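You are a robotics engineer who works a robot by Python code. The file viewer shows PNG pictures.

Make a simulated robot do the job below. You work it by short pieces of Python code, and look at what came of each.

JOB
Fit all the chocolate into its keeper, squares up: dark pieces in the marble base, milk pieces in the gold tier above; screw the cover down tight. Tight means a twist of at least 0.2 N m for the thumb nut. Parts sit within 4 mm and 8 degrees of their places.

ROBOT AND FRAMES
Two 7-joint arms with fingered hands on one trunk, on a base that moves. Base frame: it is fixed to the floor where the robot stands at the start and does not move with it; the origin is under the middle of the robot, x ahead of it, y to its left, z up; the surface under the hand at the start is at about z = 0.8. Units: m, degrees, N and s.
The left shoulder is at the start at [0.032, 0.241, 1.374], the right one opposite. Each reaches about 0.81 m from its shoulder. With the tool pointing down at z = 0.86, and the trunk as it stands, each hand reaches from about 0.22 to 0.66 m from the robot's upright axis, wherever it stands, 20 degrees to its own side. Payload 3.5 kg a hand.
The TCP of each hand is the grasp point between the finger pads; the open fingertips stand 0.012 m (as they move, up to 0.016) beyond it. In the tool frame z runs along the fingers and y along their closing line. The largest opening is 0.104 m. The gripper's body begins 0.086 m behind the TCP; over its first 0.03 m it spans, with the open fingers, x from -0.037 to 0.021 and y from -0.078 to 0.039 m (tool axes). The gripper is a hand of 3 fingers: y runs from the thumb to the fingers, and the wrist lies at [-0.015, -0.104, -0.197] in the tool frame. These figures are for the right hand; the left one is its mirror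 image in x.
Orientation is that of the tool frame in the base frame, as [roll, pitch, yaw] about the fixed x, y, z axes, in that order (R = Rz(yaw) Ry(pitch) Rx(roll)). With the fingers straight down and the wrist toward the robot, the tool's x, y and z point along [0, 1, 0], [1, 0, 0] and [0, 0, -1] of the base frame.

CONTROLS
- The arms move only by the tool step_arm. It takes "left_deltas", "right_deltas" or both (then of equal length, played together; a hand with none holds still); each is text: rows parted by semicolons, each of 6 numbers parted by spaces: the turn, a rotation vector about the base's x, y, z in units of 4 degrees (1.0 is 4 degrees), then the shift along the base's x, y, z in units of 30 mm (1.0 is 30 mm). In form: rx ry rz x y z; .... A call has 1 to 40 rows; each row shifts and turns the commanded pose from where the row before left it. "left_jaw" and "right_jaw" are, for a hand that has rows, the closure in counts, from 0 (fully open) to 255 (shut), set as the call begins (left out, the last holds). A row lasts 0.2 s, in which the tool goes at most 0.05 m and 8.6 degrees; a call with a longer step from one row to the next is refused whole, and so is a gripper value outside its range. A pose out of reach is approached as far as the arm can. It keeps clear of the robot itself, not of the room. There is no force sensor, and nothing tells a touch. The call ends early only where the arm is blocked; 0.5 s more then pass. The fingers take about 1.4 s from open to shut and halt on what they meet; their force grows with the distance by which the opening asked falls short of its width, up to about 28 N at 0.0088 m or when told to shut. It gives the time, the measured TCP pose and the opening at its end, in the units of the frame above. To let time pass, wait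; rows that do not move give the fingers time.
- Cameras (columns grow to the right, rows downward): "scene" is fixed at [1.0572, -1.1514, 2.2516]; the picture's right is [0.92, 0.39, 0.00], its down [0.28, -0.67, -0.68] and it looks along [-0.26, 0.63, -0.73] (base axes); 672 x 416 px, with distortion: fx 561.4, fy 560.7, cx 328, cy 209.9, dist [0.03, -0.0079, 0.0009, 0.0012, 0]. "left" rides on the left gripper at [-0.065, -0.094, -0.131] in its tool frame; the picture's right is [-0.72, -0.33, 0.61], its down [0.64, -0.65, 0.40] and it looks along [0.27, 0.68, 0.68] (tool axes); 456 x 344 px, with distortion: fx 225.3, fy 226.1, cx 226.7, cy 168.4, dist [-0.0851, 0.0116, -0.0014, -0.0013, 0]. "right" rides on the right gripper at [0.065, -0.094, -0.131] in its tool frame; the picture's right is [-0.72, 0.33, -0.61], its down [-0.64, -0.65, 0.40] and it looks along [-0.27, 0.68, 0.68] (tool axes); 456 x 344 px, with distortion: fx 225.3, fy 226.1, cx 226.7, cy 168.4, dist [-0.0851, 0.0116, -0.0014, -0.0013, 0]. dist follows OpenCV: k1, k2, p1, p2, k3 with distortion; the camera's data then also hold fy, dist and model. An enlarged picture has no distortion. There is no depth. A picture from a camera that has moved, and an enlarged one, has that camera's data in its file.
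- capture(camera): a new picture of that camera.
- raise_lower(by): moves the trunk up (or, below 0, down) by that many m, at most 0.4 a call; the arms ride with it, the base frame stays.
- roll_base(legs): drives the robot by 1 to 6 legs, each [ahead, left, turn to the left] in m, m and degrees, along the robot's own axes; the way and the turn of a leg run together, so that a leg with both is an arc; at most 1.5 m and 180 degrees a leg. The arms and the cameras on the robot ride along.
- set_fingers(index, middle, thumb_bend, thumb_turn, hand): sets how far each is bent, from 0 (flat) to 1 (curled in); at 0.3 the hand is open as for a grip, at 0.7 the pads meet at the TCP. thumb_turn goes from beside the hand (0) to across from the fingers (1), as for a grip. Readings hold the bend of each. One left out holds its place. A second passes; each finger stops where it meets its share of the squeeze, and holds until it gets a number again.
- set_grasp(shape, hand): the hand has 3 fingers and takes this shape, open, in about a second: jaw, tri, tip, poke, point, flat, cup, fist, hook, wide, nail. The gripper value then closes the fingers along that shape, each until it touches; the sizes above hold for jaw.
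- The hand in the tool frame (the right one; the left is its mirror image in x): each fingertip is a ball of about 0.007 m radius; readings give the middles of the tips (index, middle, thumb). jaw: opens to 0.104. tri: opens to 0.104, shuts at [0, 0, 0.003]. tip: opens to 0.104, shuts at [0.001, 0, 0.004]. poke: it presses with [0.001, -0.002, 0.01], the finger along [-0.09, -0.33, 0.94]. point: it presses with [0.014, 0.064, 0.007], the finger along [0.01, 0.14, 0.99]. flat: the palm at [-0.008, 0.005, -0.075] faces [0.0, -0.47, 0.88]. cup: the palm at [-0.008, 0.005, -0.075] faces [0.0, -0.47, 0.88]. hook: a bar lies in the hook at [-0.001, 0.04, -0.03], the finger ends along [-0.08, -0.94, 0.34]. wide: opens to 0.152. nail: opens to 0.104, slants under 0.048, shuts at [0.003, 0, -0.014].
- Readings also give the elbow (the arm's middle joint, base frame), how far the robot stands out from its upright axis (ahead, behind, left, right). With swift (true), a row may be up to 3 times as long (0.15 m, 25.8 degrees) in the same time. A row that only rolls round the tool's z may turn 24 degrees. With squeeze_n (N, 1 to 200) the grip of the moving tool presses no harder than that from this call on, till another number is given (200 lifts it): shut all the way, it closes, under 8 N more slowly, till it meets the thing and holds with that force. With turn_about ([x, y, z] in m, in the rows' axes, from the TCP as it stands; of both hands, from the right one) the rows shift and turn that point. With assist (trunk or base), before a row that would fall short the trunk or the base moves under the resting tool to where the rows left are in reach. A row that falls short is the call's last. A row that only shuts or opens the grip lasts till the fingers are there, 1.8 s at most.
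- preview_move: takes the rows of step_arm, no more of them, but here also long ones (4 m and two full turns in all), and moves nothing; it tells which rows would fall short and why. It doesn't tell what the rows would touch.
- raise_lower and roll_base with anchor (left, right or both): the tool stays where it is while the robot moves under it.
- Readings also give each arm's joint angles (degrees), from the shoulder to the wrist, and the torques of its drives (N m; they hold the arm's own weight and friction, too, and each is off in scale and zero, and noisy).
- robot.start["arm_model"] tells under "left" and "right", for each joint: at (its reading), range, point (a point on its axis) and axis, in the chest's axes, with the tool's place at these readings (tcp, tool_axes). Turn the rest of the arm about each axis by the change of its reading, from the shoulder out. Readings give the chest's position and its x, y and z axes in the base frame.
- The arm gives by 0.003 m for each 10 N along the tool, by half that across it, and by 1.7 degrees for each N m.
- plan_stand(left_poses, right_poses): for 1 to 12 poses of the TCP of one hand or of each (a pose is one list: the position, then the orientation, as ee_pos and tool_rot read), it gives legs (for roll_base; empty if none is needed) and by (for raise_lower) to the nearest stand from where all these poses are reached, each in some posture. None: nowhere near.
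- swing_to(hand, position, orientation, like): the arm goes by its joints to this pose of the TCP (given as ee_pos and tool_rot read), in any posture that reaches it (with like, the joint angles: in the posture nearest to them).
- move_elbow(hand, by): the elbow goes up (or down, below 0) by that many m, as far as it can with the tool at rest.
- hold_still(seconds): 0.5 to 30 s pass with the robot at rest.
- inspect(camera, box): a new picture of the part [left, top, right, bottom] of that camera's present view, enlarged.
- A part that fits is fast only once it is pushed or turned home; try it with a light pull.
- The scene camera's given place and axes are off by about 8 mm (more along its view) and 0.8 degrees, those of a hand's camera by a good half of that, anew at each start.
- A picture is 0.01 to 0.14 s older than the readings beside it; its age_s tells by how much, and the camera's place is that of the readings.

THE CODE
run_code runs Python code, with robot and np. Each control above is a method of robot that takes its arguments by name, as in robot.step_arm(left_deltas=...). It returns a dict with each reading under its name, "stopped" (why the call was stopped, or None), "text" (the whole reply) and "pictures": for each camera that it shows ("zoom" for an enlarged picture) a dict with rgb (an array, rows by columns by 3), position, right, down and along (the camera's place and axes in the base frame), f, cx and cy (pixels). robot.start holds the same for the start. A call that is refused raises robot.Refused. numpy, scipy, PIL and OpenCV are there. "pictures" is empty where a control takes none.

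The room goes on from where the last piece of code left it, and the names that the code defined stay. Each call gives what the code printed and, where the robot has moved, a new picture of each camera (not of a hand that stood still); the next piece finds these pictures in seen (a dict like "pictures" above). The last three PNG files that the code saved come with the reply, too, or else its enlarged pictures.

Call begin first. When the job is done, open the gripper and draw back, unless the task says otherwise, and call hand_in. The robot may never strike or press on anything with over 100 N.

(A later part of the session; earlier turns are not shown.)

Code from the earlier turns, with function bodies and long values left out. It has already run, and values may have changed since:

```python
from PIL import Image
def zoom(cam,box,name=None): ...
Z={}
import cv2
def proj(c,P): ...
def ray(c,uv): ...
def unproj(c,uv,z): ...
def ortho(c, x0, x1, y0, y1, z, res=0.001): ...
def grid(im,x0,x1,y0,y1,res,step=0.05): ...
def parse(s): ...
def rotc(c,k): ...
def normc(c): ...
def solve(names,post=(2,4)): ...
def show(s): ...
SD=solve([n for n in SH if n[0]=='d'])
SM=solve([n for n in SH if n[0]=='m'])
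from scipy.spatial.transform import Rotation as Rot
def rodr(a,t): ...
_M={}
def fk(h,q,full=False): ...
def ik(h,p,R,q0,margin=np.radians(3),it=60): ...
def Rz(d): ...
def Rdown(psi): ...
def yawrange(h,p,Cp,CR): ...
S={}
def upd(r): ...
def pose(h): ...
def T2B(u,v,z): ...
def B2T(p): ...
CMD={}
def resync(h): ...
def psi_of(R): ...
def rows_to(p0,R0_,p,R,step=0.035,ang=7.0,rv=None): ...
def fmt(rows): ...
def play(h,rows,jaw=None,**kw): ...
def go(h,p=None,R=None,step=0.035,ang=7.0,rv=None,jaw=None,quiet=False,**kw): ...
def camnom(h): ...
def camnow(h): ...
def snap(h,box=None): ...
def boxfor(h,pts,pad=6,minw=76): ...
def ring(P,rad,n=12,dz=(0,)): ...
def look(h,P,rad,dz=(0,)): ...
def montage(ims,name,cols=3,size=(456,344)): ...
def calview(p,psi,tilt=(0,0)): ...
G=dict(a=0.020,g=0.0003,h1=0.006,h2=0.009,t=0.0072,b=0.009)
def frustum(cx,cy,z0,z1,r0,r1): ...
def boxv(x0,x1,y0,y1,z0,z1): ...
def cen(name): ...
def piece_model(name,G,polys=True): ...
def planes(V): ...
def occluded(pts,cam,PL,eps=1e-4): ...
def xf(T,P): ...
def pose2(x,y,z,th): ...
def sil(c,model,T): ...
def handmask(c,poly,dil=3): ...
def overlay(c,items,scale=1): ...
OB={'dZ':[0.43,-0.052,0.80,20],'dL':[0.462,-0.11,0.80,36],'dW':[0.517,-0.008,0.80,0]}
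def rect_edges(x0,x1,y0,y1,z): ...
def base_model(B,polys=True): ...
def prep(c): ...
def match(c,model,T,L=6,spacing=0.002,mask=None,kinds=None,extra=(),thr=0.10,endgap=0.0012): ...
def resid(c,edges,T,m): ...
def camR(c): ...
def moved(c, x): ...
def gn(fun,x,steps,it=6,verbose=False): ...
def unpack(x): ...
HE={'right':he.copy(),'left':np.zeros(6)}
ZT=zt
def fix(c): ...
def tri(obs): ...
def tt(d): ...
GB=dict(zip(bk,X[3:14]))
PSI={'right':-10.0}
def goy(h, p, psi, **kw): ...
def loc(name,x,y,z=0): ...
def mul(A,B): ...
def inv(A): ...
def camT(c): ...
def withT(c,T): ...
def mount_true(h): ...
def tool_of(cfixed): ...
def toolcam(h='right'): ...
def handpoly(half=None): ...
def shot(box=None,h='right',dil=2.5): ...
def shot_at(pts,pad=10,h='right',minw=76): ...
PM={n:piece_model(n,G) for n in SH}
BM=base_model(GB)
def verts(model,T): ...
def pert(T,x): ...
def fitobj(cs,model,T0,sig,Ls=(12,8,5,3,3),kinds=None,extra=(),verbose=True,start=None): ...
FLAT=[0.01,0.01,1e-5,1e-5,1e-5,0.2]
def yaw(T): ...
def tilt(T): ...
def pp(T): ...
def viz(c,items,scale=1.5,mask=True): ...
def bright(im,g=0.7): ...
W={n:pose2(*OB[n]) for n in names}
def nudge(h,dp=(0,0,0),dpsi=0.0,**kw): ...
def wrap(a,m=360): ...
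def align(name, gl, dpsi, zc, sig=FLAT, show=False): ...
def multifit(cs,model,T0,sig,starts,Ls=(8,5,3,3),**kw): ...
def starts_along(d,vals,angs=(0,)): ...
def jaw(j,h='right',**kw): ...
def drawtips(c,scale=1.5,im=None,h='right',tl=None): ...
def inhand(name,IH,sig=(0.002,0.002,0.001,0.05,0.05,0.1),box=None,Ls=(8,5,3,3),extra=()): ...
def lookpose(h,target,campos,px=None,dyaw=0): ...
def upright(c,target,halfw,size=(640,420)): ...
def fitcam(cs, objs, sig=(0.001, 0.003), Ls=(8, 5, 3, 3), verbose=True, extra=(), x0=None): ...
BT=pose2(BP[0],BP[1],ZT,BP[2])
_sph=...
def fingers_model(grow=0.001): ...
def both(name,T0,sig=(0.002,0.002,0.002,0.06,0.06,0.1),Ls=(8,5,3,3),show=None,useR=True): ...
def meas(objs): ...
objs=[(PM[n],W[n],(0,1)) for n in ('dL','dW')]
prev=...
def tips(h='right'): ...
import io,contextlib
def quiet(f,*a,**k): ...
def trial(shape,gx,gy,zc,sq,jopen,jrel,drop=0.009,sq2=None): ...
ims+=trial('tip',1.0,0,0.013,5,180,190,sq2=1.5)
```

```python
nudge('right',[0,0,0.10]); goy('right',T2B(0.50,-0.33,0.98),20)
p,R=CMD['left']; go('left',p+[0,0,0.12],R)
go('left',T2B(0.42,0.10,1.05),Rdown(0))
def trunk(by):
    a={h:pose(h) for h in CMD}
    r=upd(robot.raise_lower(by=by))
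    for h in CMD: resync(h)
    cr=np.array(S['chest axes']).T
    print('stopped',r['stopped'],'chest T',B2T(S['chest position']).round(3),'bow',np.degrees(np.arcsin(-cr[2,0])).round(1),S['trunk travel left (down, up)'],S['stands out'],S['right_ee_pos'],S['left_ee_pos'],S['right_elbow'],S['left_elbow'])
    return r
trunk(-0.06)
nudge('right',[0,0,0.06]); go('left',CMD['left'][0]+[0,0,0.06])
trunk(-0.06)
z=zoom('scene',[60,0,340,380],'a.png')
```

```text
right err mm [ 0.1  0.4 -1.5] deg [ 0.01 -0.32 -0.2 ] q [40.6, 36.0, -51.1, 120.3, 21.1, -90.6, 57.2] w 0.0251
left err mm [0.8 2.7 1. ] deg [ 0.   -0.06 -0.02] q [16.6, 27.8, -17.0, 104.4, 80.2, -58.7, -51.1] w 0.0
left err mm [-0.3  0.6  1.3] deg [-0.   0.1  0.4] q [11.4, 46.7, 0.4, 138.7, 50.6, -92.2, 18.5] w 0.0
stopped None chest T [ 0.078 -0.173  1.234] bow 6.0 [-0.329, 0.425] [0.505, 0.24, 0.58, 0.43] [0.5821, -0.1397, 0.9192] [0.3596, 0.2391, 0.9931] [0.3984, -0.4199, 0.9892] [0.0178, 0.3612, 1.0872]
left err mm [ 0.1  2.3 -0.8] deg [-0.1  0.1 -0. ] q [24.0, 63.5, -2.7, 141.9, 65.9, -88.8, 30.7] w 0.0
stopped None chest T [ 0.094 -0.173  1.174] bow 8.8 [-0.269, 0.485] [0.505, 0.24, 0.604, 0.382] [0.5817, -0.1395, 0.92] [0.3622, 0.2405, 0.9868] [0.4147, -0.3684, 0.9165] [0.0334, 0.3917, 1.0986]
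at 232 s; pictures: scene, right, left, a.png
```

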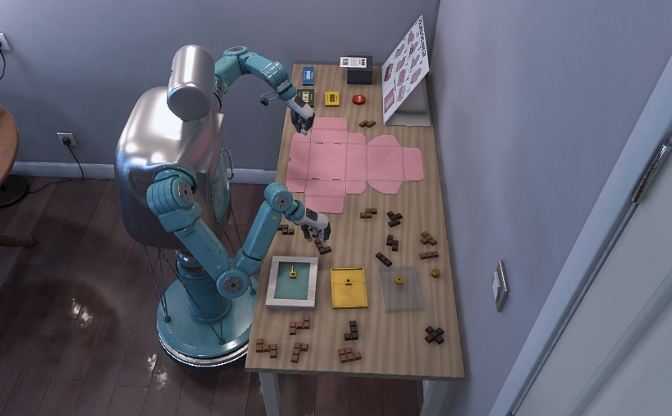

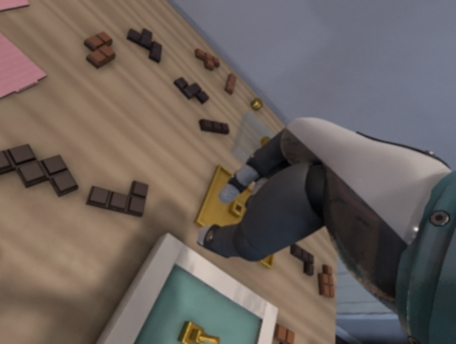

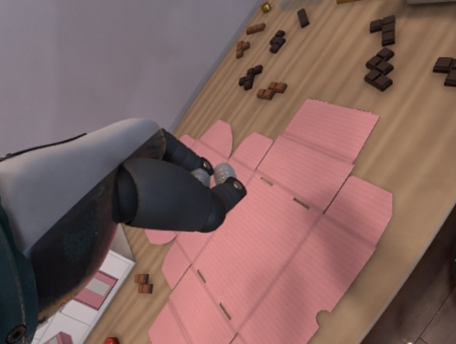

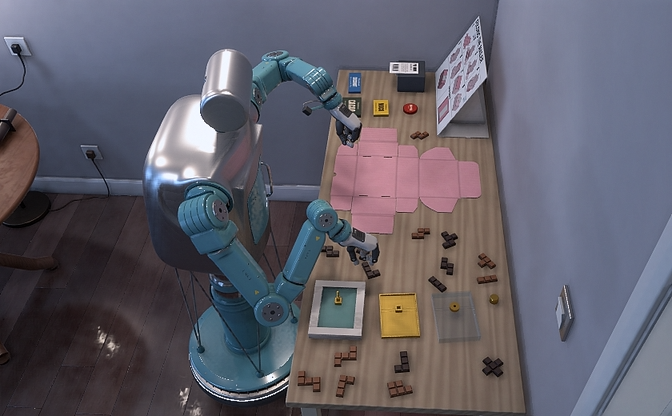

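```python
for k,c in Z.items(): c['cam']='scene'; prep(c)
objs=[(BM,BT,(0,1,3))]+[(PM[n],pose2(*OB[n]),(0,1)) for n in ('dZ','dL','dW')]
x0=np.r_[np.array([-0.003,-0.014,0])@camR(Z['a']),0,0,0]
xs=fitcam([Z['a'],Z['d']],objs,sig=(0.008,0.014),Ls=(14,10,7,5,3,3),x0=x0); HE['scene']=xs
INIT={'dF':(0.755,0.141,49,'e'),'dS':(0.787,0.033,15,'e'),'dI':(0.782,-0.044,-28,'e'),'dJ':(0.785,-0.337,28,'c'),'dX':(1.006,-0.253,-27,'f'),'mA':(0.631,-0.375,20,'c'),'mB':(0.574,-0.48,24,'c'),'mJ':(0.665,-0.452,10,'c'),'mP':(0.80,-0.413,35,'f'),'mS':(0.664,0.131,22,'e'),'mT':(0.889,0.096,-35,'e'),'mI':(0.912,0.03,30,'e'),'mZ':(0.49,0.60,65,'h')}
ims={k:fix(Z[k]) for k in 'cefh'}; items={k:[] for k in ims}
for n,(x,y,th,k) in INIT.items():
    st=[np.r_[dx,dy,0,0,0,np.radians(a)] for dx in (-0.005,0,0.005) for dy in (-0.005,0,0.005) for a in (-6,6)]
    W[n]=multifit([ims[k]],PM[n],pose2(x,y,ZT,th),[0.02,0.02,1e-5,1e-5,1e-5,0.3],st,Ls=(10,6,4),kinds=(0,1),verbose=False)
    print(n,pp(W[n]),'T',B2T(W[n][0])[:2].round(3),round(fitobj.q,2)); items[k].append((PM[n],W[n],(0,255,0)))
montage([overlay(ims[k],items[k]) for k in ims],'a.png',2,(672,416))
```

```text
cam scene n 932 inl 0.93 [-8.36 -2.53  7.93] [-0.35 -0.12  0.01]
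Traceback (most recent call last):
  File "code36", line 10, in <module>
    W[n]=multifit([ims[k]],PM[n],pose2(x,y,ZT,th),[0.02,0.02,1e-5,1e-5,1e-5,0.3],st,Ls=(10,6,4),kinds=(0,1),verbose=False)
         ~~~~~~~~^^^^^^^^^^^^^^^^^^^^^^^^^^^^^^^^^^^^^^^^^^^^^^^^^^^^^^^^^^^^^^^^^^^^^^^^^^^^^^^^^^^^^^^^^^^^^^^^^^^^^^^^^
  File "code23", line 9, in multifit
    x=np.r_[best[1][0]-T0[0],cv2.Rodrigues(best[1][1]@T0[1].T)[0].ravel()]
            ~~~~^^^
TypeError: 'NoneType' object is not subscriptable
at 232 s; pictures: none, as the robot has not moved
```

```python
def multifit(cs,model,T0,sig,starts,Ls=(8,5,3,3),verbose=True,**kw):
    best=None
    for s in starts:
        try: T=fitobj(cs,model,T0,sig,Ls=Ls,verbose=False,start=s,**kw)
        except ValueError as ex: continue
        sc=fitobj.q
        if best is None or sc>best[0]: best=(sc,T,s)
    x=np.r_[best[1][0]-T0[0],cv2.Rodrigues(best[1][1]@T0[1].T)[0].ravel()]
    return fitobj(cs,model,T0,sig,Ls=(3,3),start=x,verbose=verbose,**kw)
for n,(x,y,th,k) in INIT.items():
    st=[np.r_[dx,dy,0,0,0,np.radians(a)] for dx in (-0.005,0,0.005) for dy in (-0.005,0,0.005) for a in (-6,6)]
    W[n]=multifit([ims[k]],PM[n],pose2(x,y,ZT,th),[0.02,0.02,1e-5,1e-5,1e-5,0.3],st,Ls=(10,6,4),kinds=(0,1),verbose=False)
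    print(n,pp(W[n]),'T',B2T(W[n][0])[:2].round(3),round(fitobj.q,2)); items[k].append((PM[n],W[n],(0,255,0)))
montage([overlay(ims[k],items[k]) for k in ims],'a.png',2,(672,416))
```

```text
dF [0.7528 0.1342 0.7994] yaw 49.55 tilt 0.00 T [ 0.753 -0.131] 0.98
dS [0.7808 0.0294 0.7994] yaw 12.82 tilt 0.00 T [ 0.744 -0.239] 0.95
dI [0.7765 -0.0468 0.7994] yaw -26.86 tilt 0.00 T [ 0.714 -0.31 ] 0.88
dJ [0.7784 -0.3343 0.7994] yaw 28.22 tilt 0.00 T [ 0.617 -0.58 ] 0.91
dX [1.0015 -0.2518 0.7994] yaw -31.16 tilt 0.00 T [ 0.855 -0.579] 0.97
mA [0.6284 -0.3741 0.7994] yaw 22.66 tilt 0.00 T [ 0.463 -0.567] 0.97
mB [0.5719 -0.4784 0.7994] yaw 25.70 tilt 0.00 T [ 0.374 -0.645] 0.93
mJ [0.6596 -0.4517 0.7994] yaw 13.33 tilt 0.00 T [ 0.465 -0.65 ] 0.97
mP [0.7947 -0.4087 0.7994] yaw 35.91 tilt 0.00 T [ 0.607 -0.656] 0.96
mS [0.6616 0.1246 0.7994] yaw 23.55 tilt 0.00 T [ 0.664 -0.109] 0.97
mT [0.8842 0.0918 0.7994] yaw -32.53 tilt 0.00 T [ 0.862 -0.216] 0.99
mI [0.9066 0.0267 0.7994] yaw 33.07 tilt 0.00 T [ 0.861 -0.285] 0.95
mZ [0.4877 0.5897 0.7994] yaw 63.67 tilt 0.00 T [0.66  0.387] 1.0
at 232 s; pictures: a.png
```

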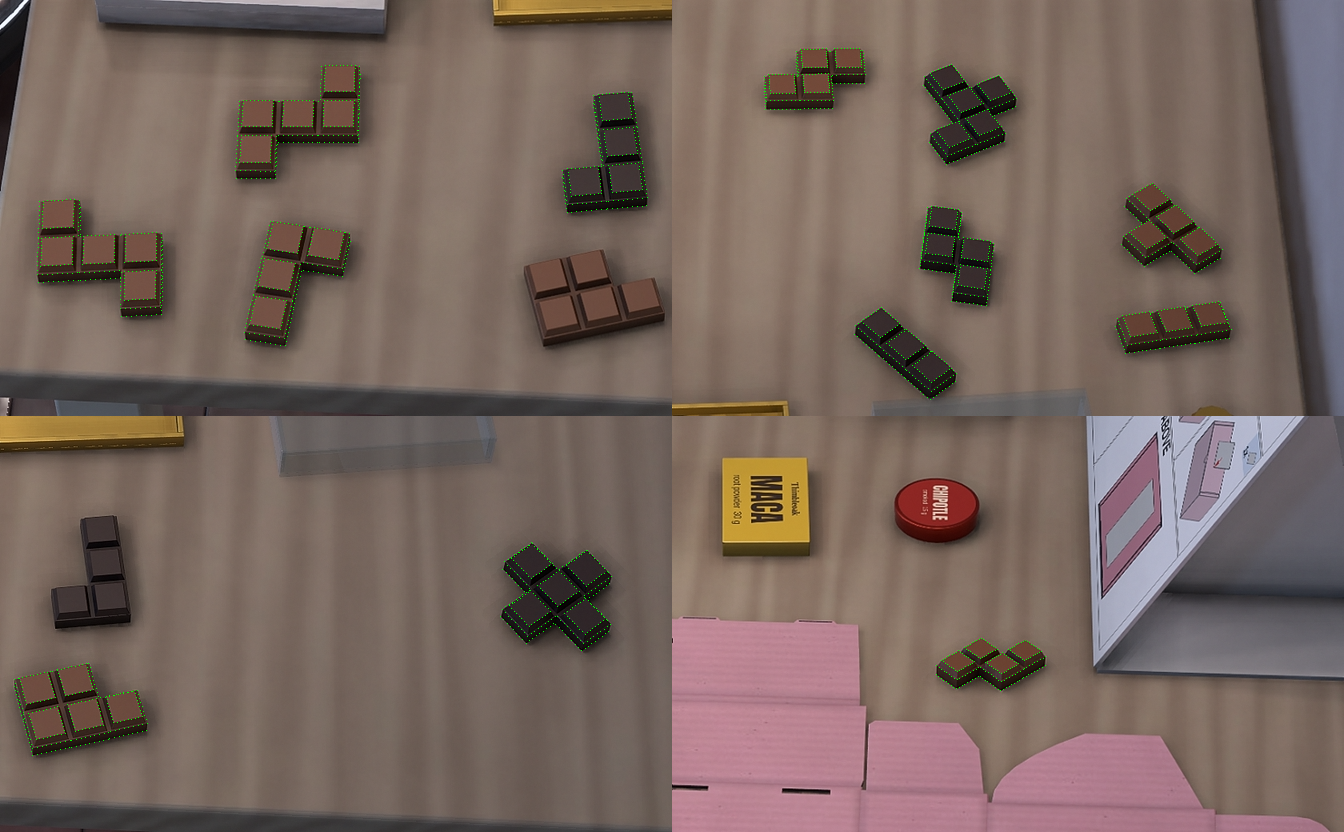

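```python
def chest_for(u,v,hd=20,z=1.174):
    off=np.interp(z,[1.1,1.174,1.234,1.295,1.374],[0.075,0.054,0.038,0.024,0.012]); bow=np.interp(z,[1.1,1.174,1.234,1.295,1.374],[12.5,8.8,6,3.9,1.85])
    R=Rz(hd)@Rot.from_euler('y',bow,degrees=True).as_matrix(); return T2B(u,v,0)+Rz(hd)@np.array([off,0,z]),R
def yawrange(h,p,Cp,CR,hd=20):
    q0=_M[h]['at']
    for psi0 in (hd,hd+30,hd+60,hd-30):
        q,ok=ik(h,CR.T@(p-Cp),CR.T@Rdown(psi0),q0,it=100)
        if ok: break
    if not ok: return None
    out=[]
    for sg in (-1,1):
        qq=q; psi=psi0
        while abs(psi)<270:
            q2,ok=ik(h,CR.T@(p-Cp),CR.T@Rdown(psi+sg*10),qq)
            if not ok: break
            qq=q2; psi+=sg*10
        out.append(psi-20)
    return out
for z in (1.295,1.234,1.174):
  print('z',z)
  for x in (0.32,0.36,0.4,0.45,0.5,0.55,0.6,0.65,0.7):
    print(x,[yawrange('right',T2B(x,y,0.83),*chest_for(0,0,20,z)) for y in (0.0,-0.1,-0.17,-0.24,-0.3,-0.4)])
```

```text
z 1.295
0.32 [[-60, 250], [-90, 250], [-100, 250], [-110, 250], [-130, 250], [-250, 210]]
0.36 [[-70, 230], [-90, 250], [-100, 250], [-110, 240], [-130, 220], [-230, 190]]
0.4 [[-70, 160], [-90, 220], [-100, 220], [-120, 220], [-210, 200], [-210, 170]]
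0.45 [[-80, 130], [-130, 150], [-120, 190], [-180, 190], [-180, 170], [-160, 100]]
0.5 [[-60, 100], [-90, 110], [-110, 110], [-120, 110], [-130, 100], [-130, 70]]
0.55 [[-40, 70], [-70, 80], [-80, 80], [-90, 80], [-100, 70], [-100, 50]]
0.6 [[-10, 40], [-40, 60], [-60, 60], [-70, 50], [-70, 40], [-70, 20]]
0.65 [None, [0, 10], [-20, 20], [-30, 20], [-40, 10], None]
0.7 [None, None, None, None, None, None]
z 1.234
0.32 [[-50, 250], [-70, 250], [-80, 250], [-100, 250], [-110, 250], [-140, 220]]
0.36 [[-50, 250], [-70, 250], [-80, 250], [-100, 250], [-110, 240], [-250, 200]]
0.4 [[-50, 230], [-70, 240], [-80, 240], [-100, 230], [-110, 220], [-230, 190]]
0.45 [[-60, 160], [-70, 220], [-90, 220], [-100, 210], [-120, 200], [-210, 170]]
0.5 [[-80, 120], [-80, 140], [-100, 150], [-120, 160], [-170, 140], [-150, 100]]
0.55 [[-60, 100], [-90, 110], [-110, 110], [-120, 100], [-120, 90], [-120, 70]]
0.6 [[-40, 70], [-70, 80], [-80, 80], [-90, 70], [-90, 70], [-90, 40]]
0.65 [[-10, 30], [-40, 50], [-50, 50], [-60, 50], [-70, 40], [-60, 20]]
0.7 [None, None, [-10, 10], [-30, 10], [-30, 0], None]
z 1.174
0.32 [[-40, 250], [60, 250], [60, 250], [50, 250], [30, 250], [-10, 220]]
0.36 [[-30, 250], [-50, 250], [30, 250], [30, 250], [10, 240], [-130, 210]]
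0.4 [[-40, 250], [-50, 250], [-70, 250], [-80, 240], [-90, 230], [-140, 200]]
0.45 [[-40, 220], [-60, 230], [-70, 230], [-80, 220], [-100, 210], [-220, 190]]
0.5 [[-50, 150], [-60, 210], [-70, 210], [-90, 200], [-110, 190], [-200, 160]]
0.55 [[-70, 120], [-70, 130], [-80, 130], [-100, 130], [-150, 120], [-140, 90]]
0.6 [[-50, 90], [-80, 100], [-100, 100], [-110, 90], [-110, 80], [-110, 60]]
0.65 [[-30, 60], [-60, 70], [-70, 70], [-80, 70], [-90, 60], [-90, 40]]
0.7 [None, [-30, 40], [-40, 40], [-50, 40], [-60, 30], [-50, 10]]
at 232 s; pictures: none, as the robot has not moved
```

```python
def blank(): Image.fromarray(np.zeros((4,4,3),np.uint8)).save('a.png')
A_=G['a']
def g2t(i,j,z=0): return np.array([(i-2)*A_,(j-3)*A_,z])
SLOT={}
for sol in (SD[0],SM[0]):
    for n,(k,cs) in sol.items(): SLOT[n]=(g2t(*np.mean(list(cs),0)),Rz(90*k))
def base_uv():
    x,y,h=S['robot x, y, heading']; t=B2T([x,y,0]); return t[0],t[1],h
def drive(u,v,hd=20):
    x,y,h=S['robot x, y, heading']; d=(T2B(u,v,0)-[x,y,0])@Rz(h)
    legs=[[float(d[0]),float(d[1]),0.]]
    if abs(hd-h)>1.0: legs.append([0,0,float(hd-h)])
    r=upd(robot.roll_base(legs=legs))
    for k in CMD: resync(k)
    print('drive',r['stopped'],np.round(base_uv(),3)); return r
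def check(h,p,psi):
    p0,R_=CMD[h]; cur=psi_of(R_); cur+=360*np.round((PSI[h]-cur)/360)
    rows=rows_to(p0,R_,np.asarray(p),None,rv=np.array([0,0,psi-cur]))
    return robot.preview_move(**{h+'_deltas':fmt(rows[:40])})['text']
def travel(p,psi,h='right',**kw):
    t=check(h,p,psi)
    if not t.startswith('every row is in reach'): raise RuntimeError(t)
    kw.setdefault('quiet',True); return goy(h,p,psi,**kw)
def jw(width): return int(np.clip(round(255*(1-(width+0.001)/0.104)),0,255))
def grip_from(name,A,B):
    Ti=inv(SLOT[name]); a=xf(Ti,g2t(*A)); b=xf(Ti,g2t(*B))
    return dict(mid=(a+b)/2,dpsi=np.degrees(np.arctan2(*(b-a)[1::-1])),w=np.linalg.norm(b-a)-0.014)
def handmodel():
    m=fingers_model(); P=m['polys']
    def cap(a,ra,b,rb): P.append(np.vstack([np.array(a)+_sph*ra,np.array(b)+_sph*rb]))
    if S['right_shape']=='tip':
        cap([-.009,-.004,-.05],.009,[-.009,.016,-.043],.010); cap([-.009,.016,-.043],.01,[-.009,.036,-.055],.011); cap([-.009,.036,-.055],.011,[-.009,.035,-.085],.012)
    cap([-.003,.025,-.095],.025,[-.01,-.06,-.14],.032); cap([-.01,-.06,-.14],.035,[-.015,-.104,-.197],.05)
    tl=pose('right'); el=xf(inv(tl),np.array(S['right_elbow'])); cap([-.015,-.104,-.197],.05,el,.06); cap([.065,-.094,-.135],.018,[.03,-.09,-.17],.018)
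    return m
def others(name,near=0.12): return [(PM[n],W[n]) for n in W if n!=name and np.linalg.norm(W[n][0]-W[name][0])<near]
PSIG=[0.01,0.01,0.0006,0.003,0.003,0.2]
def align(name,g,zc,first=False):
    c=shot_at(verts(PM[name],W[name]),pad=14 if first else 10); ex=others(name)
    if first:
        st=[np.r_[dx,dy,0,0,0,0] for dx in (-0.003,0,0.003) for dy in (-0.003,0,0.003)]
        T=multifit([c],PM[name],W[name],PSIG,st,Ls=(12,7,4),extra=ex,verbose=False)
    else: T=fitobj([c],PM[name],W[name],PSIG,extra=ex,verbose=False)
    tl=tool_of(c); e=xf(T,g['mid'])+[0,0,zc]-tl[0]; ea=wrap(yaw(T)+g['dpsi']-psi_of(tl[1]))
    W[name]=pose2(T[0][0],T[0][1],W[name][0][2],yaw(T)); align.c=c; align.T=T
    print(' align',(e*1000).round(1),round(ea,1),'q %.2f n %d'%(fitobj.q,fitobj.n))
    if fitobj.q<0.45: raise RuntimeError('poor fit')
    return e,ea
HELD={}
def pick(name,g,psi_hint,zc=0.015,sq=4,ztr=0.91,extra_open=0.012):
    psi=yaw(W[name])+g['dpsi']; psi+=360*np.round((psi_hint-psi)/360)
    gp=xf(W[name],g['mid']); z0=W[name][0][2]
    if S['right_shape']!='tip': upd(robot.set_grasp(shape='tip',hand='right'))
    travel([gp[0],gp[1],max(ztr,z0+0.07)],psi,jaw=jw(g['w']+extra_open),squeeze_n=200)
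    travel([gp[0],gp[1],z0+0.045],psi)
    e,ea=align(name,g,zc+0.014,True); nudge('right',e,ea,step=0.01)
    e,ea=align(name,g,zc+0.002); nudge('right',e,ea,step=0.006)
    e,ea=align(name,g,zc); nudge('right',e,ea)
    jaw(255,squeeze_n=sq); upd(robot.hold_still(seconds=1.5)); print(' ',tips())
    c=shot_at(verts(PM[name],W[name]),pad=14); tl=tool_of(c)
    T=multifit([c],PM[name],W[name],[0.005,0.005,0.0007,0.02,0.02,0.15],starts_along(tl[1][:,1],(-0.003,0,0.003),(-3,3)),extra=others(name),verbose=False)
    IH=mul(inv(tl),T); print('  IH',pp(IH),'q %.2f'%fitobj.q)
    nudge('right',[0,0,0.015],step=0.004)
    c=shot_at(verts(PM[name],mul(pose('right'),IH)),pad=14); tl=tool_of(c)
    T=fitobj([c],PM[name],mul(tl,IH),(0.002,0.002,0.001,0.06,0.06,0.1),verbose=False); IH=mul(inv(tl),T)
    print('  IH',pp(IH),'q %.2f'%fitobj.q,tips())
    Image.fromarray(bright(viz(c,[(PM[name],T,(0,255,0))],1))).save('a.png')
    if fitobj.q<0.55: raise RuntimeError('hold unsure')
    HELD.update(name=name,IH=IH,g=g); del W[name]
    nudge('right',[0,0,ztr-CMD['right'][0][2]],step=0.015)
nudge('right',[0,0,0.04]); go('left',T2B(0.45,0.10,1.02),quiet=True)
drive(0.145,-0.03)
z=zoom('scene',[130,60,360,330],'a.png'); print(S['stands out'],S['right_elbow'],S['right_joint angles'])
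```

```text
drive None [ 0.143 -0.038 19.8  ]
[0.506, 0.24, 0.591, 0.433] [0.5222, -0.2294, 0.9687] [47.6, 26.7, -35.0, 131.9, 25.2, -115.1, 48.7]
at 235 s; pictures: scene, right, left, a.png
```

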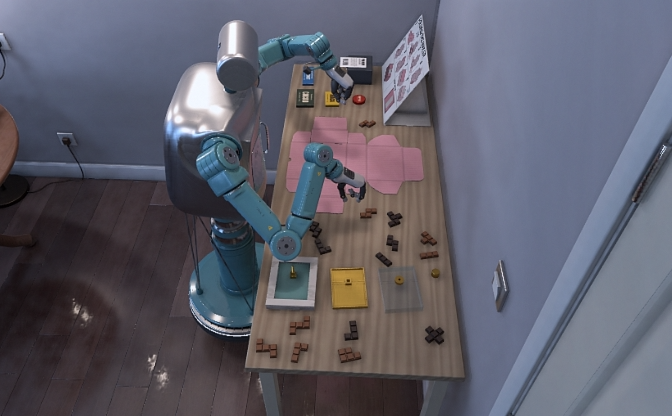

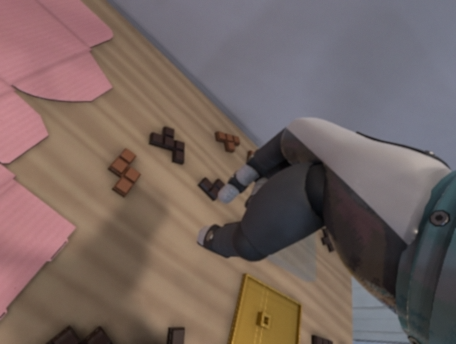

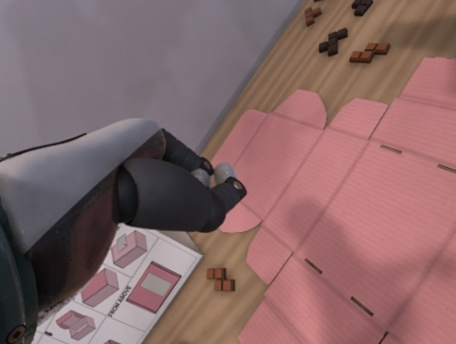

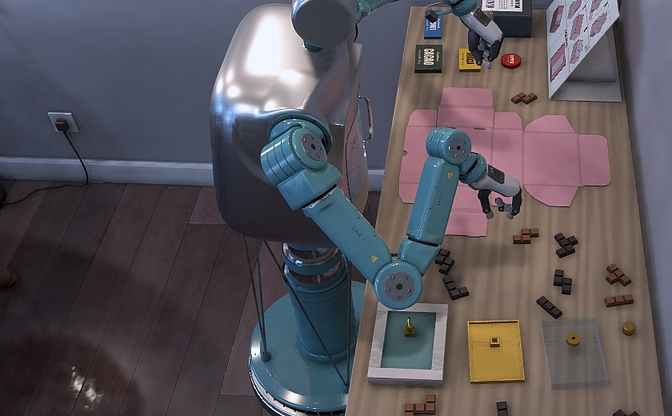

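```python
_go=go
def go(h,*a,**k):
    r=_go(h,*a,**k); e=B2T(S[h+'_elbow'])
    if e[0]>0.27 and e[2]<0.945: print('ELBOW LOW',h,e.round(3))
    return r
g=grip_from('dS',(3.215,3.215),(3.785,4.785)); print(g)
pick('dS',g,80,zc=0.0145,extra_open=0.016)
print(S['right_elbow'],S['right_joint angles'])
```

```text
{'mid': array([0., 0., 0.]), 'dpsi': np.float64(70.04620077964279), 'w': np.float64(0.019337932282219396)}
 align [ -2.    2.9 -17.2] -0.1 q 0.91 n 216
 align [ -0.2   0.4 -12.1] 0.2 q 0.88 n 188
 align [ 1.  -0.6 -2.6] 0.2 q 0.88 n 167
  w 17.5 idx [ 0.5 16.5  4. ] mid [ -8.2  -3.4 -55.3] thb [  1.  -15.1   3.1]
  IH [-0.0002 0.0016 0.0138] yaw 159.01 tilt 179.58 q 0.93
  IH [0.0003 0.0016 0.0139] yaw 162.52 tilt 177.27 q 0.78 w 17.4 idx [ 0.5 16.5  4. ] mid [ -8.2  -3.4 -55.3] thb [  1.  -15.1   3.1]
[0.5626, -0.2281, 1.0294] [62.8, 29.5, -33.5, 73.1, 71.7, -82.4, -40.8]
at 247 s; pictures: scene, right, a.png
```

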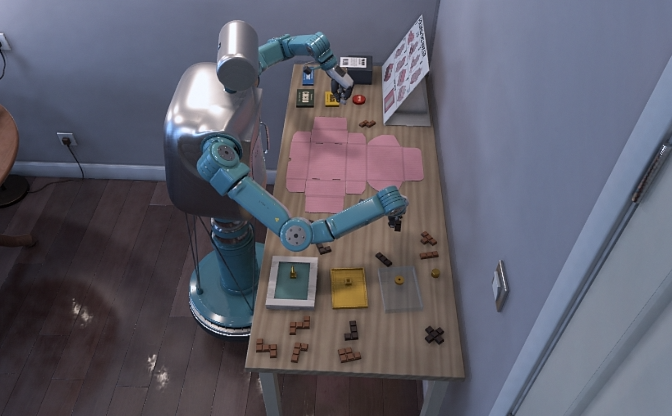

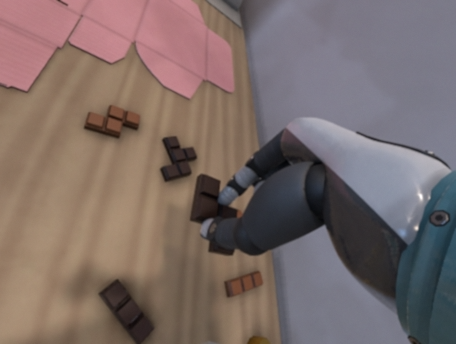

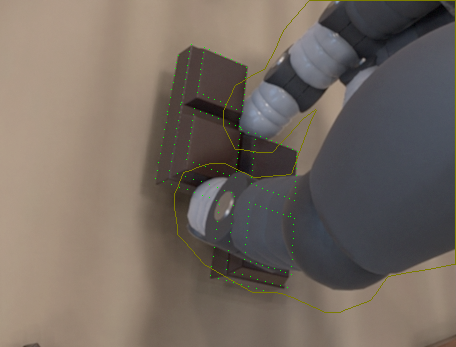

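```python
TRAY=dict(T=BT,model=BM,kinds=(0,1,4,6),floor=GB['F'],rim=GB['H'],wi=GB['wi'],li=GB['li'],pb=GB['pb'],placed=[],static=[])
def slotT(name,off=(0,0,0)):
    s=SLOT[name]; return mul(TRAY['T'],(s[0]+[off[0],off[1],TRAY['floor']],Rz(off[2])@s[1]))
def rel(name,T):
    t=mul(inv(TRAY['T']),T); s=SLOT[name]
    rv=Rot.from_matrix(t[1]@s[1].T).as_rotvec(degrees=True)
    return np.r_[(t[0]-s[0]-[0,0,TRAY['floor']])*1000,rv]
def prel(name,T): r=rel(name,T); return 'du %.2f dv %.2f dz %.2f | ru %.1f rv %.1f yaw %.2f'%tuple(r)
def trayobjs(skip=None): return [(TRAY['model'],TRAY['T'],TRAY['kinds'])]+TRAY['static']+[(PM[n],W[n],(0,)) for n in TRAY['placed'] if n!=skip]
LEFT={'on':False}
def rect_pts(T,hx,hy,z): return xf(T,np.array([[sx*hx,sy*hy,z] for sx in(-1,1) for sy in(-1,1)]))
def tray_shots(h):
    T=TRAY['T']; out=[]
    if h=='scene': return [shot_at(rect_pts(T,.075,.095,TRAY['rim']),2,'scene',112)]
    for cx,cy in ((0,0.045),(0,-0.045)):
        c=shot_at(rect_pts((xf(T,np.array([cx,cy,0])),T[1]),.066,.042,TRAY['rim']),2,h)
        if c is not None: out.append(c)
    return out or [shot(None,h)]
def views(name,T0,hs,held=True):
    out=[]; tl=pose('right'); hm=handmodel()
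    for h in hs:
        cs=tray_shots(h); cp=None if h=='scene' else shot_at(verts(PM[name],T0),14,h)
        ex=[(PM[name],T0)]+([(hm,tl)] if h!='right' else [])
        if h=='scene': cp=cs[0]; x=np.zeros(6)
        elif cp is None: continue
        else: x=fitcam(cs+[cp],trayobjs(name),sig=(0.001,0.002),extra=ex,verbose=False,Ls=(6,4,3)); 
        c=moved(cp,x); c['info']='%s(%d %.2f)'%(h[0],fitcam.n,fitcam.q) if h!='scene' else 's'
        if h=='right': tl=tool_of(c); views.tl=tl
        out.append(c)
    return out,hm,tl
def fitmulti(cs,model,T0,sig,Ls,ex,hm,tl,start=None):
    sig=np.array(sig,float); x=np.zeros(6) if start is None else np.array(start,float)
    for L in Ls:
        T=pert(T0,x); MM=[]
        for c in cs:
            LL=L if c['cam']=='right' else max(3,int(round(L*0.6)))
            m=match(c,model,T,L=LL,mask=c.get('mask'),kinds=None if (L<6 and c['cam']!='scene') else (0,1),spacing=0.0015,extra=ex+([(hm,tl)] if c['cam']!='right' else []))
            if m is not None and len(m['idx']): MM.append((c,m))
        def fun(x):
            T=pert(T0,x); r=np.concatenate([resid(c,model['edges'],T,m)*m['w'] for c,m in MM]); return np.r_[r,2*x/sig],len(r)
        gn.c=max(0.7,L/4); x=gn(fun,x,np.array([1e-5]*3+[1e-4]*3),it=2)
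    T=pert(T0,x); rr=[resid(c,model['edges'],T,m) for c,m in MM]
    fitmulti.info=' '.join('%s:%d/%.2f'%(c.get('info',''),m['tot'],(np.abs(r)<1).sum()/m['tot']) for (c,m),r in zip(MM,rr))
    fitmulti.q=sum((np.abs(r)<1).sum() for r in rr)/sum(m['tot'] for c,m in MM)
    return T
def viewset(): return ['right','scene']+(['left'] if LEFT['on'] else [])
def showviews(cs,name,T,fn='a.png',more=()):
    ims=[]
    for c in cs:
        v=upright(c,T[0],0.055,(456,344)); ims.append(bright(overlay(v,[(PM[name],T,(0,255,0))]+list(more))))
    montage(ims,fn,len(ims))
def measure_held(Ls=(8,5,3,3),sig=(0.0015,0.0015,0.001,0.05,0.05,0.07)):
    name=HELD['name']; T0=mul(pose('right'),HELD['IH'])
    cs,hm,tl=views(name,T0,viewset()); T0=mul(tl,HELD['IH'])
    T=fitmulti(cs,PM[name],T0,sig,Ls,[(m,t) for m,t,k in trayobjs()],hm,tl)
    HELD.update(IH=mul(inv(tl),T),T=T,tl=tl,cs=cs)
    print(' held',prel(name,T),' tcp-floor %.1f'%((tl[0][2]-TRAY['T'][0][2]-TRAY['floor'])*1000),fitmulti.info)
    if fitmulti.q<0.5: showviews(cs,name,T); raise RuntimeError('poor fit')
    return T
def correct(Tt,level=True,step=0.005):
    # move so that the held piece goes from its measured pose to Tt
    T=HELD['T']; dR=Tt[1]@T[1].T
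    if not level: dR=Rz(wrap(yaw(Tt)-yaw(T)))
    tl=HELD['tl']; newp=Tt[0]+dR@(tl[0]-T[0]); p,R=CMD['right']
    PSI['right']+=np.degrees(np.arctan2(dR[1,0],dR[0,0]))
    go('right',p+(newp-tl[0]),dR@R,step=step,ang=3,quiet=True)
def up(T,dz): return (T[0]+[0,0,dz],T[1])
def left_observe(az=100,dist=0.30,hgt=0.16):
    tp=TRAY['T'][0]+[0,0,0.025]; cp=tp+T2B(dist*np.cos(np.radians(az)),dist*np.sin(np.radians(az)),hgt)
    p,R=lookpose('left',tp,cp,px=(275,125)); go('left',p+[0,0,0.05],R,quiet=True); go('left',p,R,quiet=True); LEFT['on']=True
def left_park():
    u,v,h=base_uv(); go('left',CMD['left'][0]+[0,0,0.05],quiet=True); go('left',T2B(u+0.40,v+0.25,1.02),Rdown(0),quiet=True); LEFT['on']=False
def over(name,psi_hint,z=0.92):
    Tt=slotT(name); tl=mul(Tt,inv(HELD['IH'])); psi=psi_of(tl[1]); psi+=360*np.round((psi_hint-psi)/360)
    travel([tl[0][0],tl[0][1],z],psi,step=0.025,ang=6); return tl[0]
STAND=(0.0,-0.10)
nudge('right',[0,0,0.02])
drive(*STAND)
p=over('dS',90); left_observe()
nudge('right',[0,0,0.87-CMD['right'][0][2]],step=0.01)
T=measure_held(); showviews(HELD['cs'],'dS',T)
```

```text
drive None [ 1.00e-03 -9.20e-02  1.95e+01]
 held du 3.59 dv 3.14 dz 39.83 | ru -3.1 rv -3.7 yaw 0.52  tcp-floor 53.3 r(327 0.76):143/0.13 s:92/0.53 l(470 0.80):159/0.21
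Traceback (most recent call last):
  File "code41", line 82, in <module>
    T=measure_held(); showviews(HELD['cs'],'dS',T)
  File "code41", line 59, in measure_held
    if fitmulti.q<0.5: showviews(cs,name,T); raise RuntimeError('poor fit')
                                             ^^^^^^^^^^^^^^^^^^^^^^^^^^^^^^
RuntimeError: poor fit
at 258 s; pictures: scene, right, left, a.png
```

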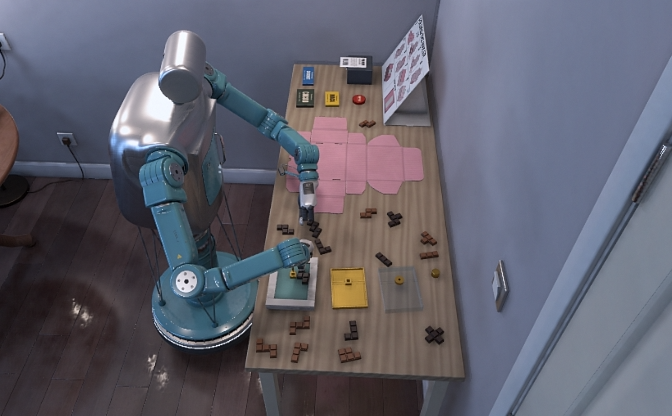

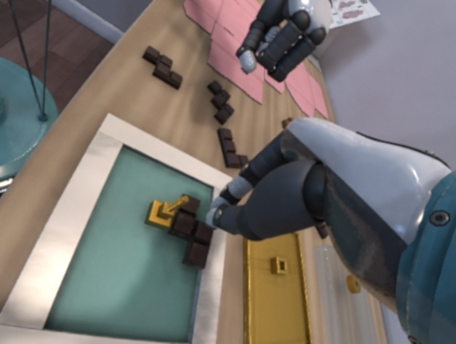

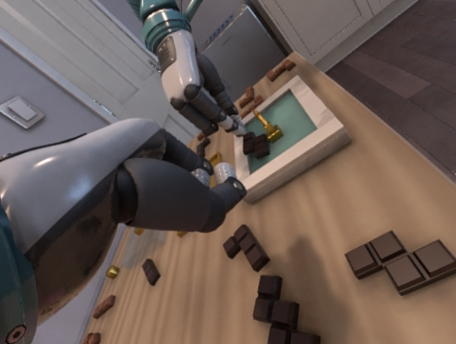

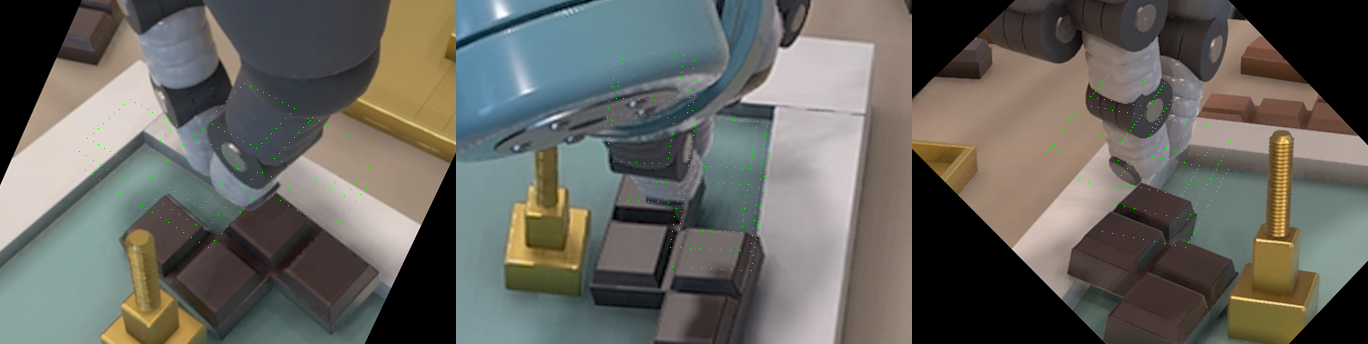

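```python
HELD.clear(); jaw(190,squeeze_n=200); nudge('right',[0,0,0.02])
def measure_rest(name,T0,sig=(0.003,0.003,0.002,0.1,0.1,0.1),Ls=(12,8,5,3,3),starts=(None,),show=True,hs=None):
    cs,hm,tl=views(name,T0,hs or viewset()); best=None
    ex=[(m,t) for m,t,k in trayobjs(name)]
    for s in starts:
        try: T=fitmulti(cs,PM[name],T0,sig,Ls,ex,hm,tl,start=s)
        except ValueError: continue
        if best is None or fitmulti.q>best[0]: best=(fitmulti.q,T,fitmulti.info)
        if best[0]>0.8: break
    T=best[1]; W[name]=T; print(' rest',name,prel(name,T),best[2]); measure_rest.q=best[0]; measure_rest.cs=cs
    if show: showviews(cs,name,T)
    return T
U_,V_=BT[1][:,0],BT[1][:,1]
st=[np.r_[U_*du+V_*dv+[0,0,dz],V_*np.radians(rv)] for du in (0,0.003) for dv in (-0.012,-0.006,0) for dz,rv in((0,0),(0.004,-12))]
T=measure_rest('dS',slotT('dS'),sig=(0.01,0.01,0.005,0.3,0.3,0.2),starts=st)
```

```text
rest dS du 3.14 dv -3.88 dz 5.35 | ru -0.5 rv -11.2 yaw -6.54 r(353 0.78):279/0.93 s:180/0.87 l(585 0.81):271/0.83
at 260 s; pictures: scene, right, a.png
```

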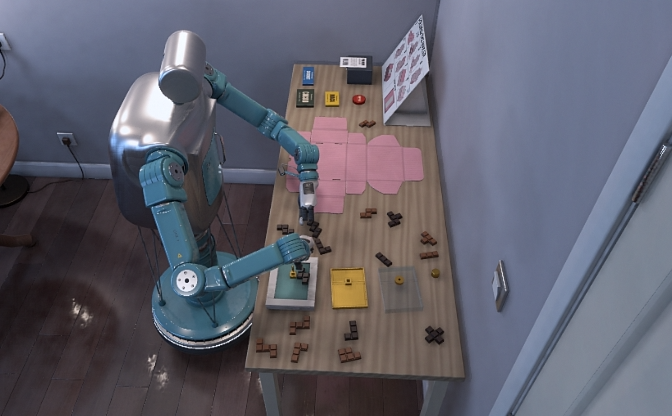

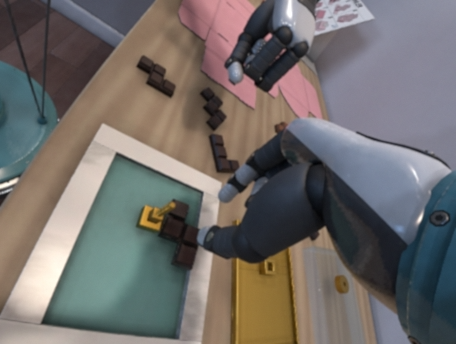

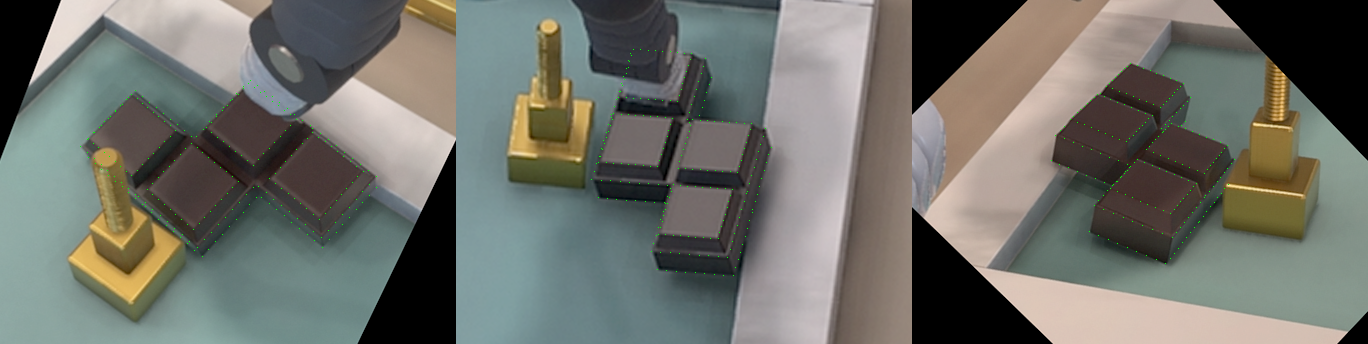

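```python
nudge('right',[0,0,0.04])
travel(xf(BT,g2t(5.0,4,0.10)),20)
upd(robot.set_grasp(shape='poke',hand='right')); upd(robot.hold_still(seconds=1)); print(tips(),S['right_bend'])
nudge('right',[0,0,-0.035],step=0.01)
tp=pose('right')[0]
c=shot_at(ring(tp+[0,0,0.02],0.05,dz=(-0.04,0.04)),h='left')
im=drawtips(upright(c,tp+[0,0,0.02],0.07,(700,600)),1,tl=pose('right')); Image.fromarray(im).save('a.png')
```

```text
w 0.1 idx [ 3.3 -0.9  3.2] mid [ -9.2  -3.4 -46.6] thb [  5.7  -2.8 -41.4] [0.71, 0.93, 1.0, 1.0]
at 267 s; pictures: scene, right, a.png
```

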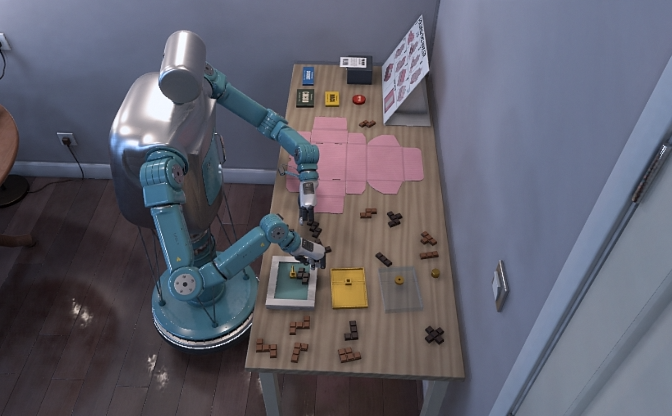

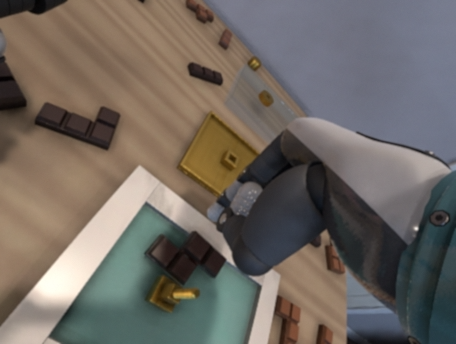

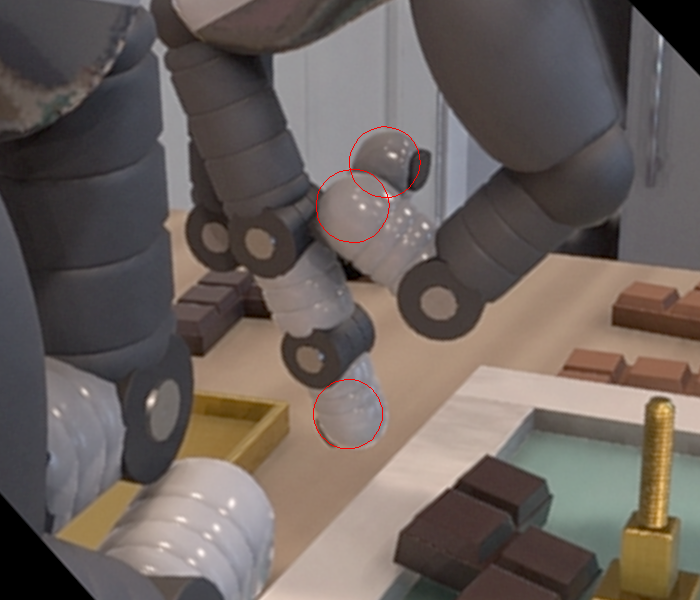

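```python
nudge('right',[0,0,0.04])
r=upd(robot.set_fingers(thumb_bend=0.3,hand='right')); print(tips())
r=upd(robot.set_fingers(thumb_turn=0.0,hand='right')); upd(robot.hold_still(seconds=0.5)); print(tips(),S['right_bend'],S['right_shape'])
tp=pose('right')[0]
c=shot_at(ring(tp+[0,0,0.03],0.07,dz=(-0.05,0.05)),h='left')
im=drawtips(upright(c,tp+[0,0,0.03],0.09,(600,500)),1,tl=pose('right')); Image.fromarray(im).save('a.png')
```

```text
w 3.1 idx [ 3.3 -0.9  3.2] mid [ -9.2  -3.4 -46.6] thb [  1.4 -17.7  -6.8]
w 68.6 idx [ 3.3 -0.9  3.2] mid [ -9.2  -3.4 -46.6] thb [ 60.8 -58.8 -14.1] [0.71, 0.93, 0.33, 0.58] fingers
at 271 s; pictures: scene, right, a.png
```

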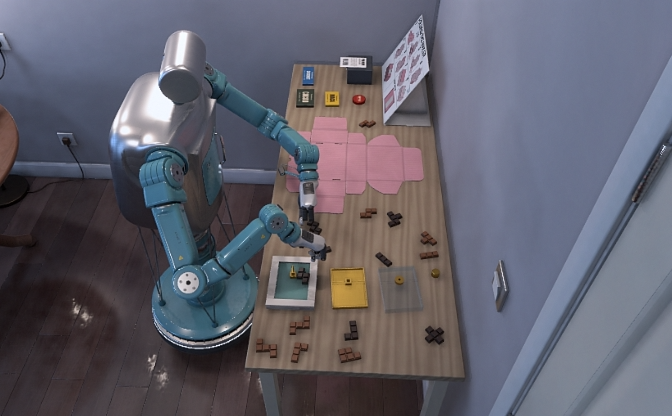

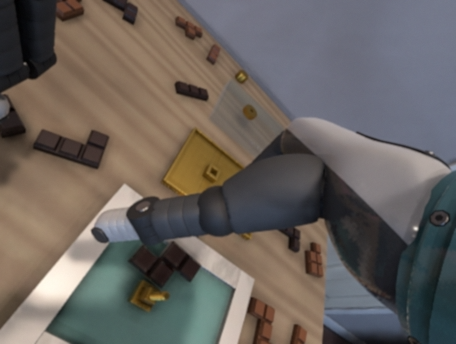

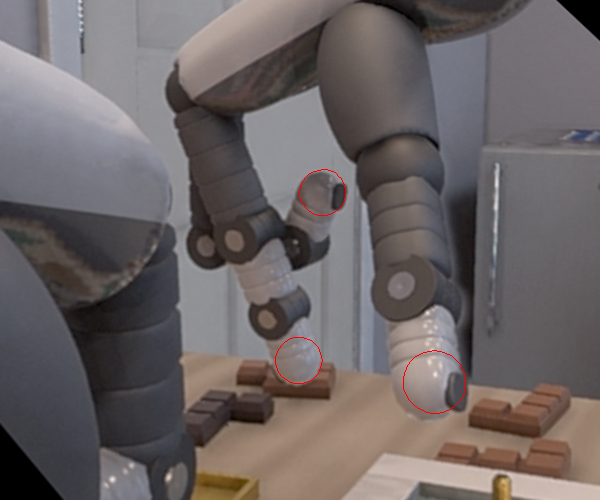

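```python
_handpoly=handpoly; _fingers_model=fingers_model
HPOKE=np.array([(206,212),(212,204),(225,189),(240,177),(255,157),(286,122),(305,115),(330,118),(370,132),(400,147),(430,155),(470,165),(470,360),(410,360),(385,305),(355,282),(335,255),(325,228),(282,261),(266,273),(250,276),(235,269),(231,250),(215,227),(207,220)],float)
def handpoly(): return HPOKE if S['right_shape']=='poke' else _handpoly()
def fingers_model(grow=0.001):
    if S['right_shape']!='poke': return _fingers_model(grow)
    i=np.array(S['right_fingertips'][0]); P=[]
    def cap(a,ra,b,rb): P.append(np.vstack([np.array(a)+_sph*(ra+grow),np.array(b)+_sph*(rb+grow)]))
    cap(i,.007,i+[0,.006,-.015],.008); cap(i+[0,.006,-.015],.008,[.003,.018,-.036],.009); cap([.003,.018,-.036],.01,[0,.03,-.08],.014)
    cap([.005,-.003,-.041],.008,[.003,-.02,-.022],.009); cap([.003,-.02,-.022],.009,[0,-.045,-.048],.012); cap([0,-.045,-.048],.012,[0,-.03,-.09],.018)
    return dict(polys=P)
def tool_meas(extra=()):
    cs=tray_shots('right'); x=fitcam(cs,trayobjs(),sig=(0.001,0.002),verbose=False,Ls=(6,4,3),extra=extra)
    return tool_of(moved(cs[0],x))
def post_clear(tl,model=None):
    # least distance from the post to the finger hulls (approx.)
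    m=model or handmodel(); zs=np.arange(0.030,0.0705,0.002); pts=xf(BT,np.c_[np.zeros_like(zs),np.full_like(zs,0.0198),zs]); rad=np.where(zs<0.044,0.007,0.003)
    q=xf(inv(tl),pts); d=1
    for V in m['polys']:
        eq=planes(V); d=min(d,((q@eq[:,:3].T+eq[:,3]).max(1)-rad).min())
    return d
def poke_shape():
    if S['right_shape']!='poke':
        upd(robot.set_grasp(shape='poke',hand='right')); upd(robot.hold_still(seconds=0.8))
def trp(x,y,z): return xf(TRAY['T'],np.array([x,y,z+TRAY['floor']]))
def push(path,psi,hover=0.024):
    # path: points (x,y,z) of the ball's middle in the tray frame, z = height of the ball's underside over the floor
    zs=TRAY['T'][0][2]+0.105
    if CMD['right'][0][2]<zs-0.002 and (S['right_shape']!='poke' or abs(psi-PSI['right'])>2 or np.linalg.norm((trp(*path[0])-CMD['right'][0])[:2])>0.012): nudge('right',[0,0,zs-CMD['right'][0][2]],step=0.02)
    poke_shape(); R=Rdown(psi); tip=np.array(S['right_fingertips'][0])
    tg=[trp(x,y,z+0.007)-R@tip for x,y,z in path]
    cl=min(post_clear((p,R)) for p in tg)
    if cl<0.001: raise RuntimeError('post too near %.4f'%cl)
    h0=trp(path[0][0],path[0][1],hover+0.007)-R@tip
    if np.linalg.norm((h0-CMD['right'][0])[:2])>0.012 or abs(psi-PSI['right'])>2: travel([h0[0],h0[1],max(zs,CMD['right'][0][2])],psi)
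    go('right',h0,R,quiet=True,step=0.015); off=CMD['right'][0]-tool_meas()[0]
    go('right',tg[0]+off+[0,0,0.002],R,quiet=True,step=0.006); off=0.3*off+0.7*(CMD['right'][0]-tool_meas()[0])
    for p in tg: go('right',p+off,R,quiet=True,step=0.0015)
    t=tool_meas(); b=xf(inv(TRAY['T']),xf(t,np.array(S['right_fingertips'][0])))-[0,0,TRAY['floor']+0.007]
    print(' push end ball',(b*1000).round(1),'aim',(np.array(path[-1])*1000).round(1),'post %.1f'%(cl*1000))
    d=tg[-1]-tg[-2]; d[2]=0; n=np.linalg.norm(d)
    if n>1e-4: nudge('right',-d/n*0.0015)
    nudge('right',[0,0,hover-path[-1][2]],step=0.008)
def edgept(name,i,j,d,z=0.005):
    # middle of the side of slot cell (i,j) facing d, for the piece as it lies; tray frame
    lp=xf(inv(SLOT[name]),g2t(i,j)+np.array([d[0],d[1],0])*(A_/2-G['g'])+[0,0,z])
    return xf(inv(TRAY['T']),xf(W[name],lp))-[0,0,TRAY['floor']]
e=edgept('dS',4,4.1,(1,0)); print(e)
rim=TRAY['rim']-TRAY['floor']
push([(e[0]+0.010,e[1],rim+0.002),(0.0495+0.0063,e[1],rim+0.002)],20)
T=measure_rest('dS',slotT('dS',(0.0005,-0.004,0)),sig=(0.005,0.005,0.003,0.2,0.2,0.2),starts=[None,np.r_[0,0,0,0,0,-0.05],np.r_[(W['dS'][0]-slotT('dS',(0.0005,-0.004,0))[0]),cv2.Rodrigues(W['dS'][1]@slotT('dS')[1].T)[0].ravel()]])
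```

```text
[0.0513749  0.01596464 0.01406445]
 push end ball [56.3 15.5 10.8] aim [55.8 16.  10.2] post 3.1
 rest dS du 1.62 dv -3.93 dz 5.13 | ru -0.6 rv -10.6 yaw -6.57 r(351 0.83):311/0.74 s:182/0.91 l(547 0.77):267/0.78
at 278 s; pictures: scene, right, a.png
```

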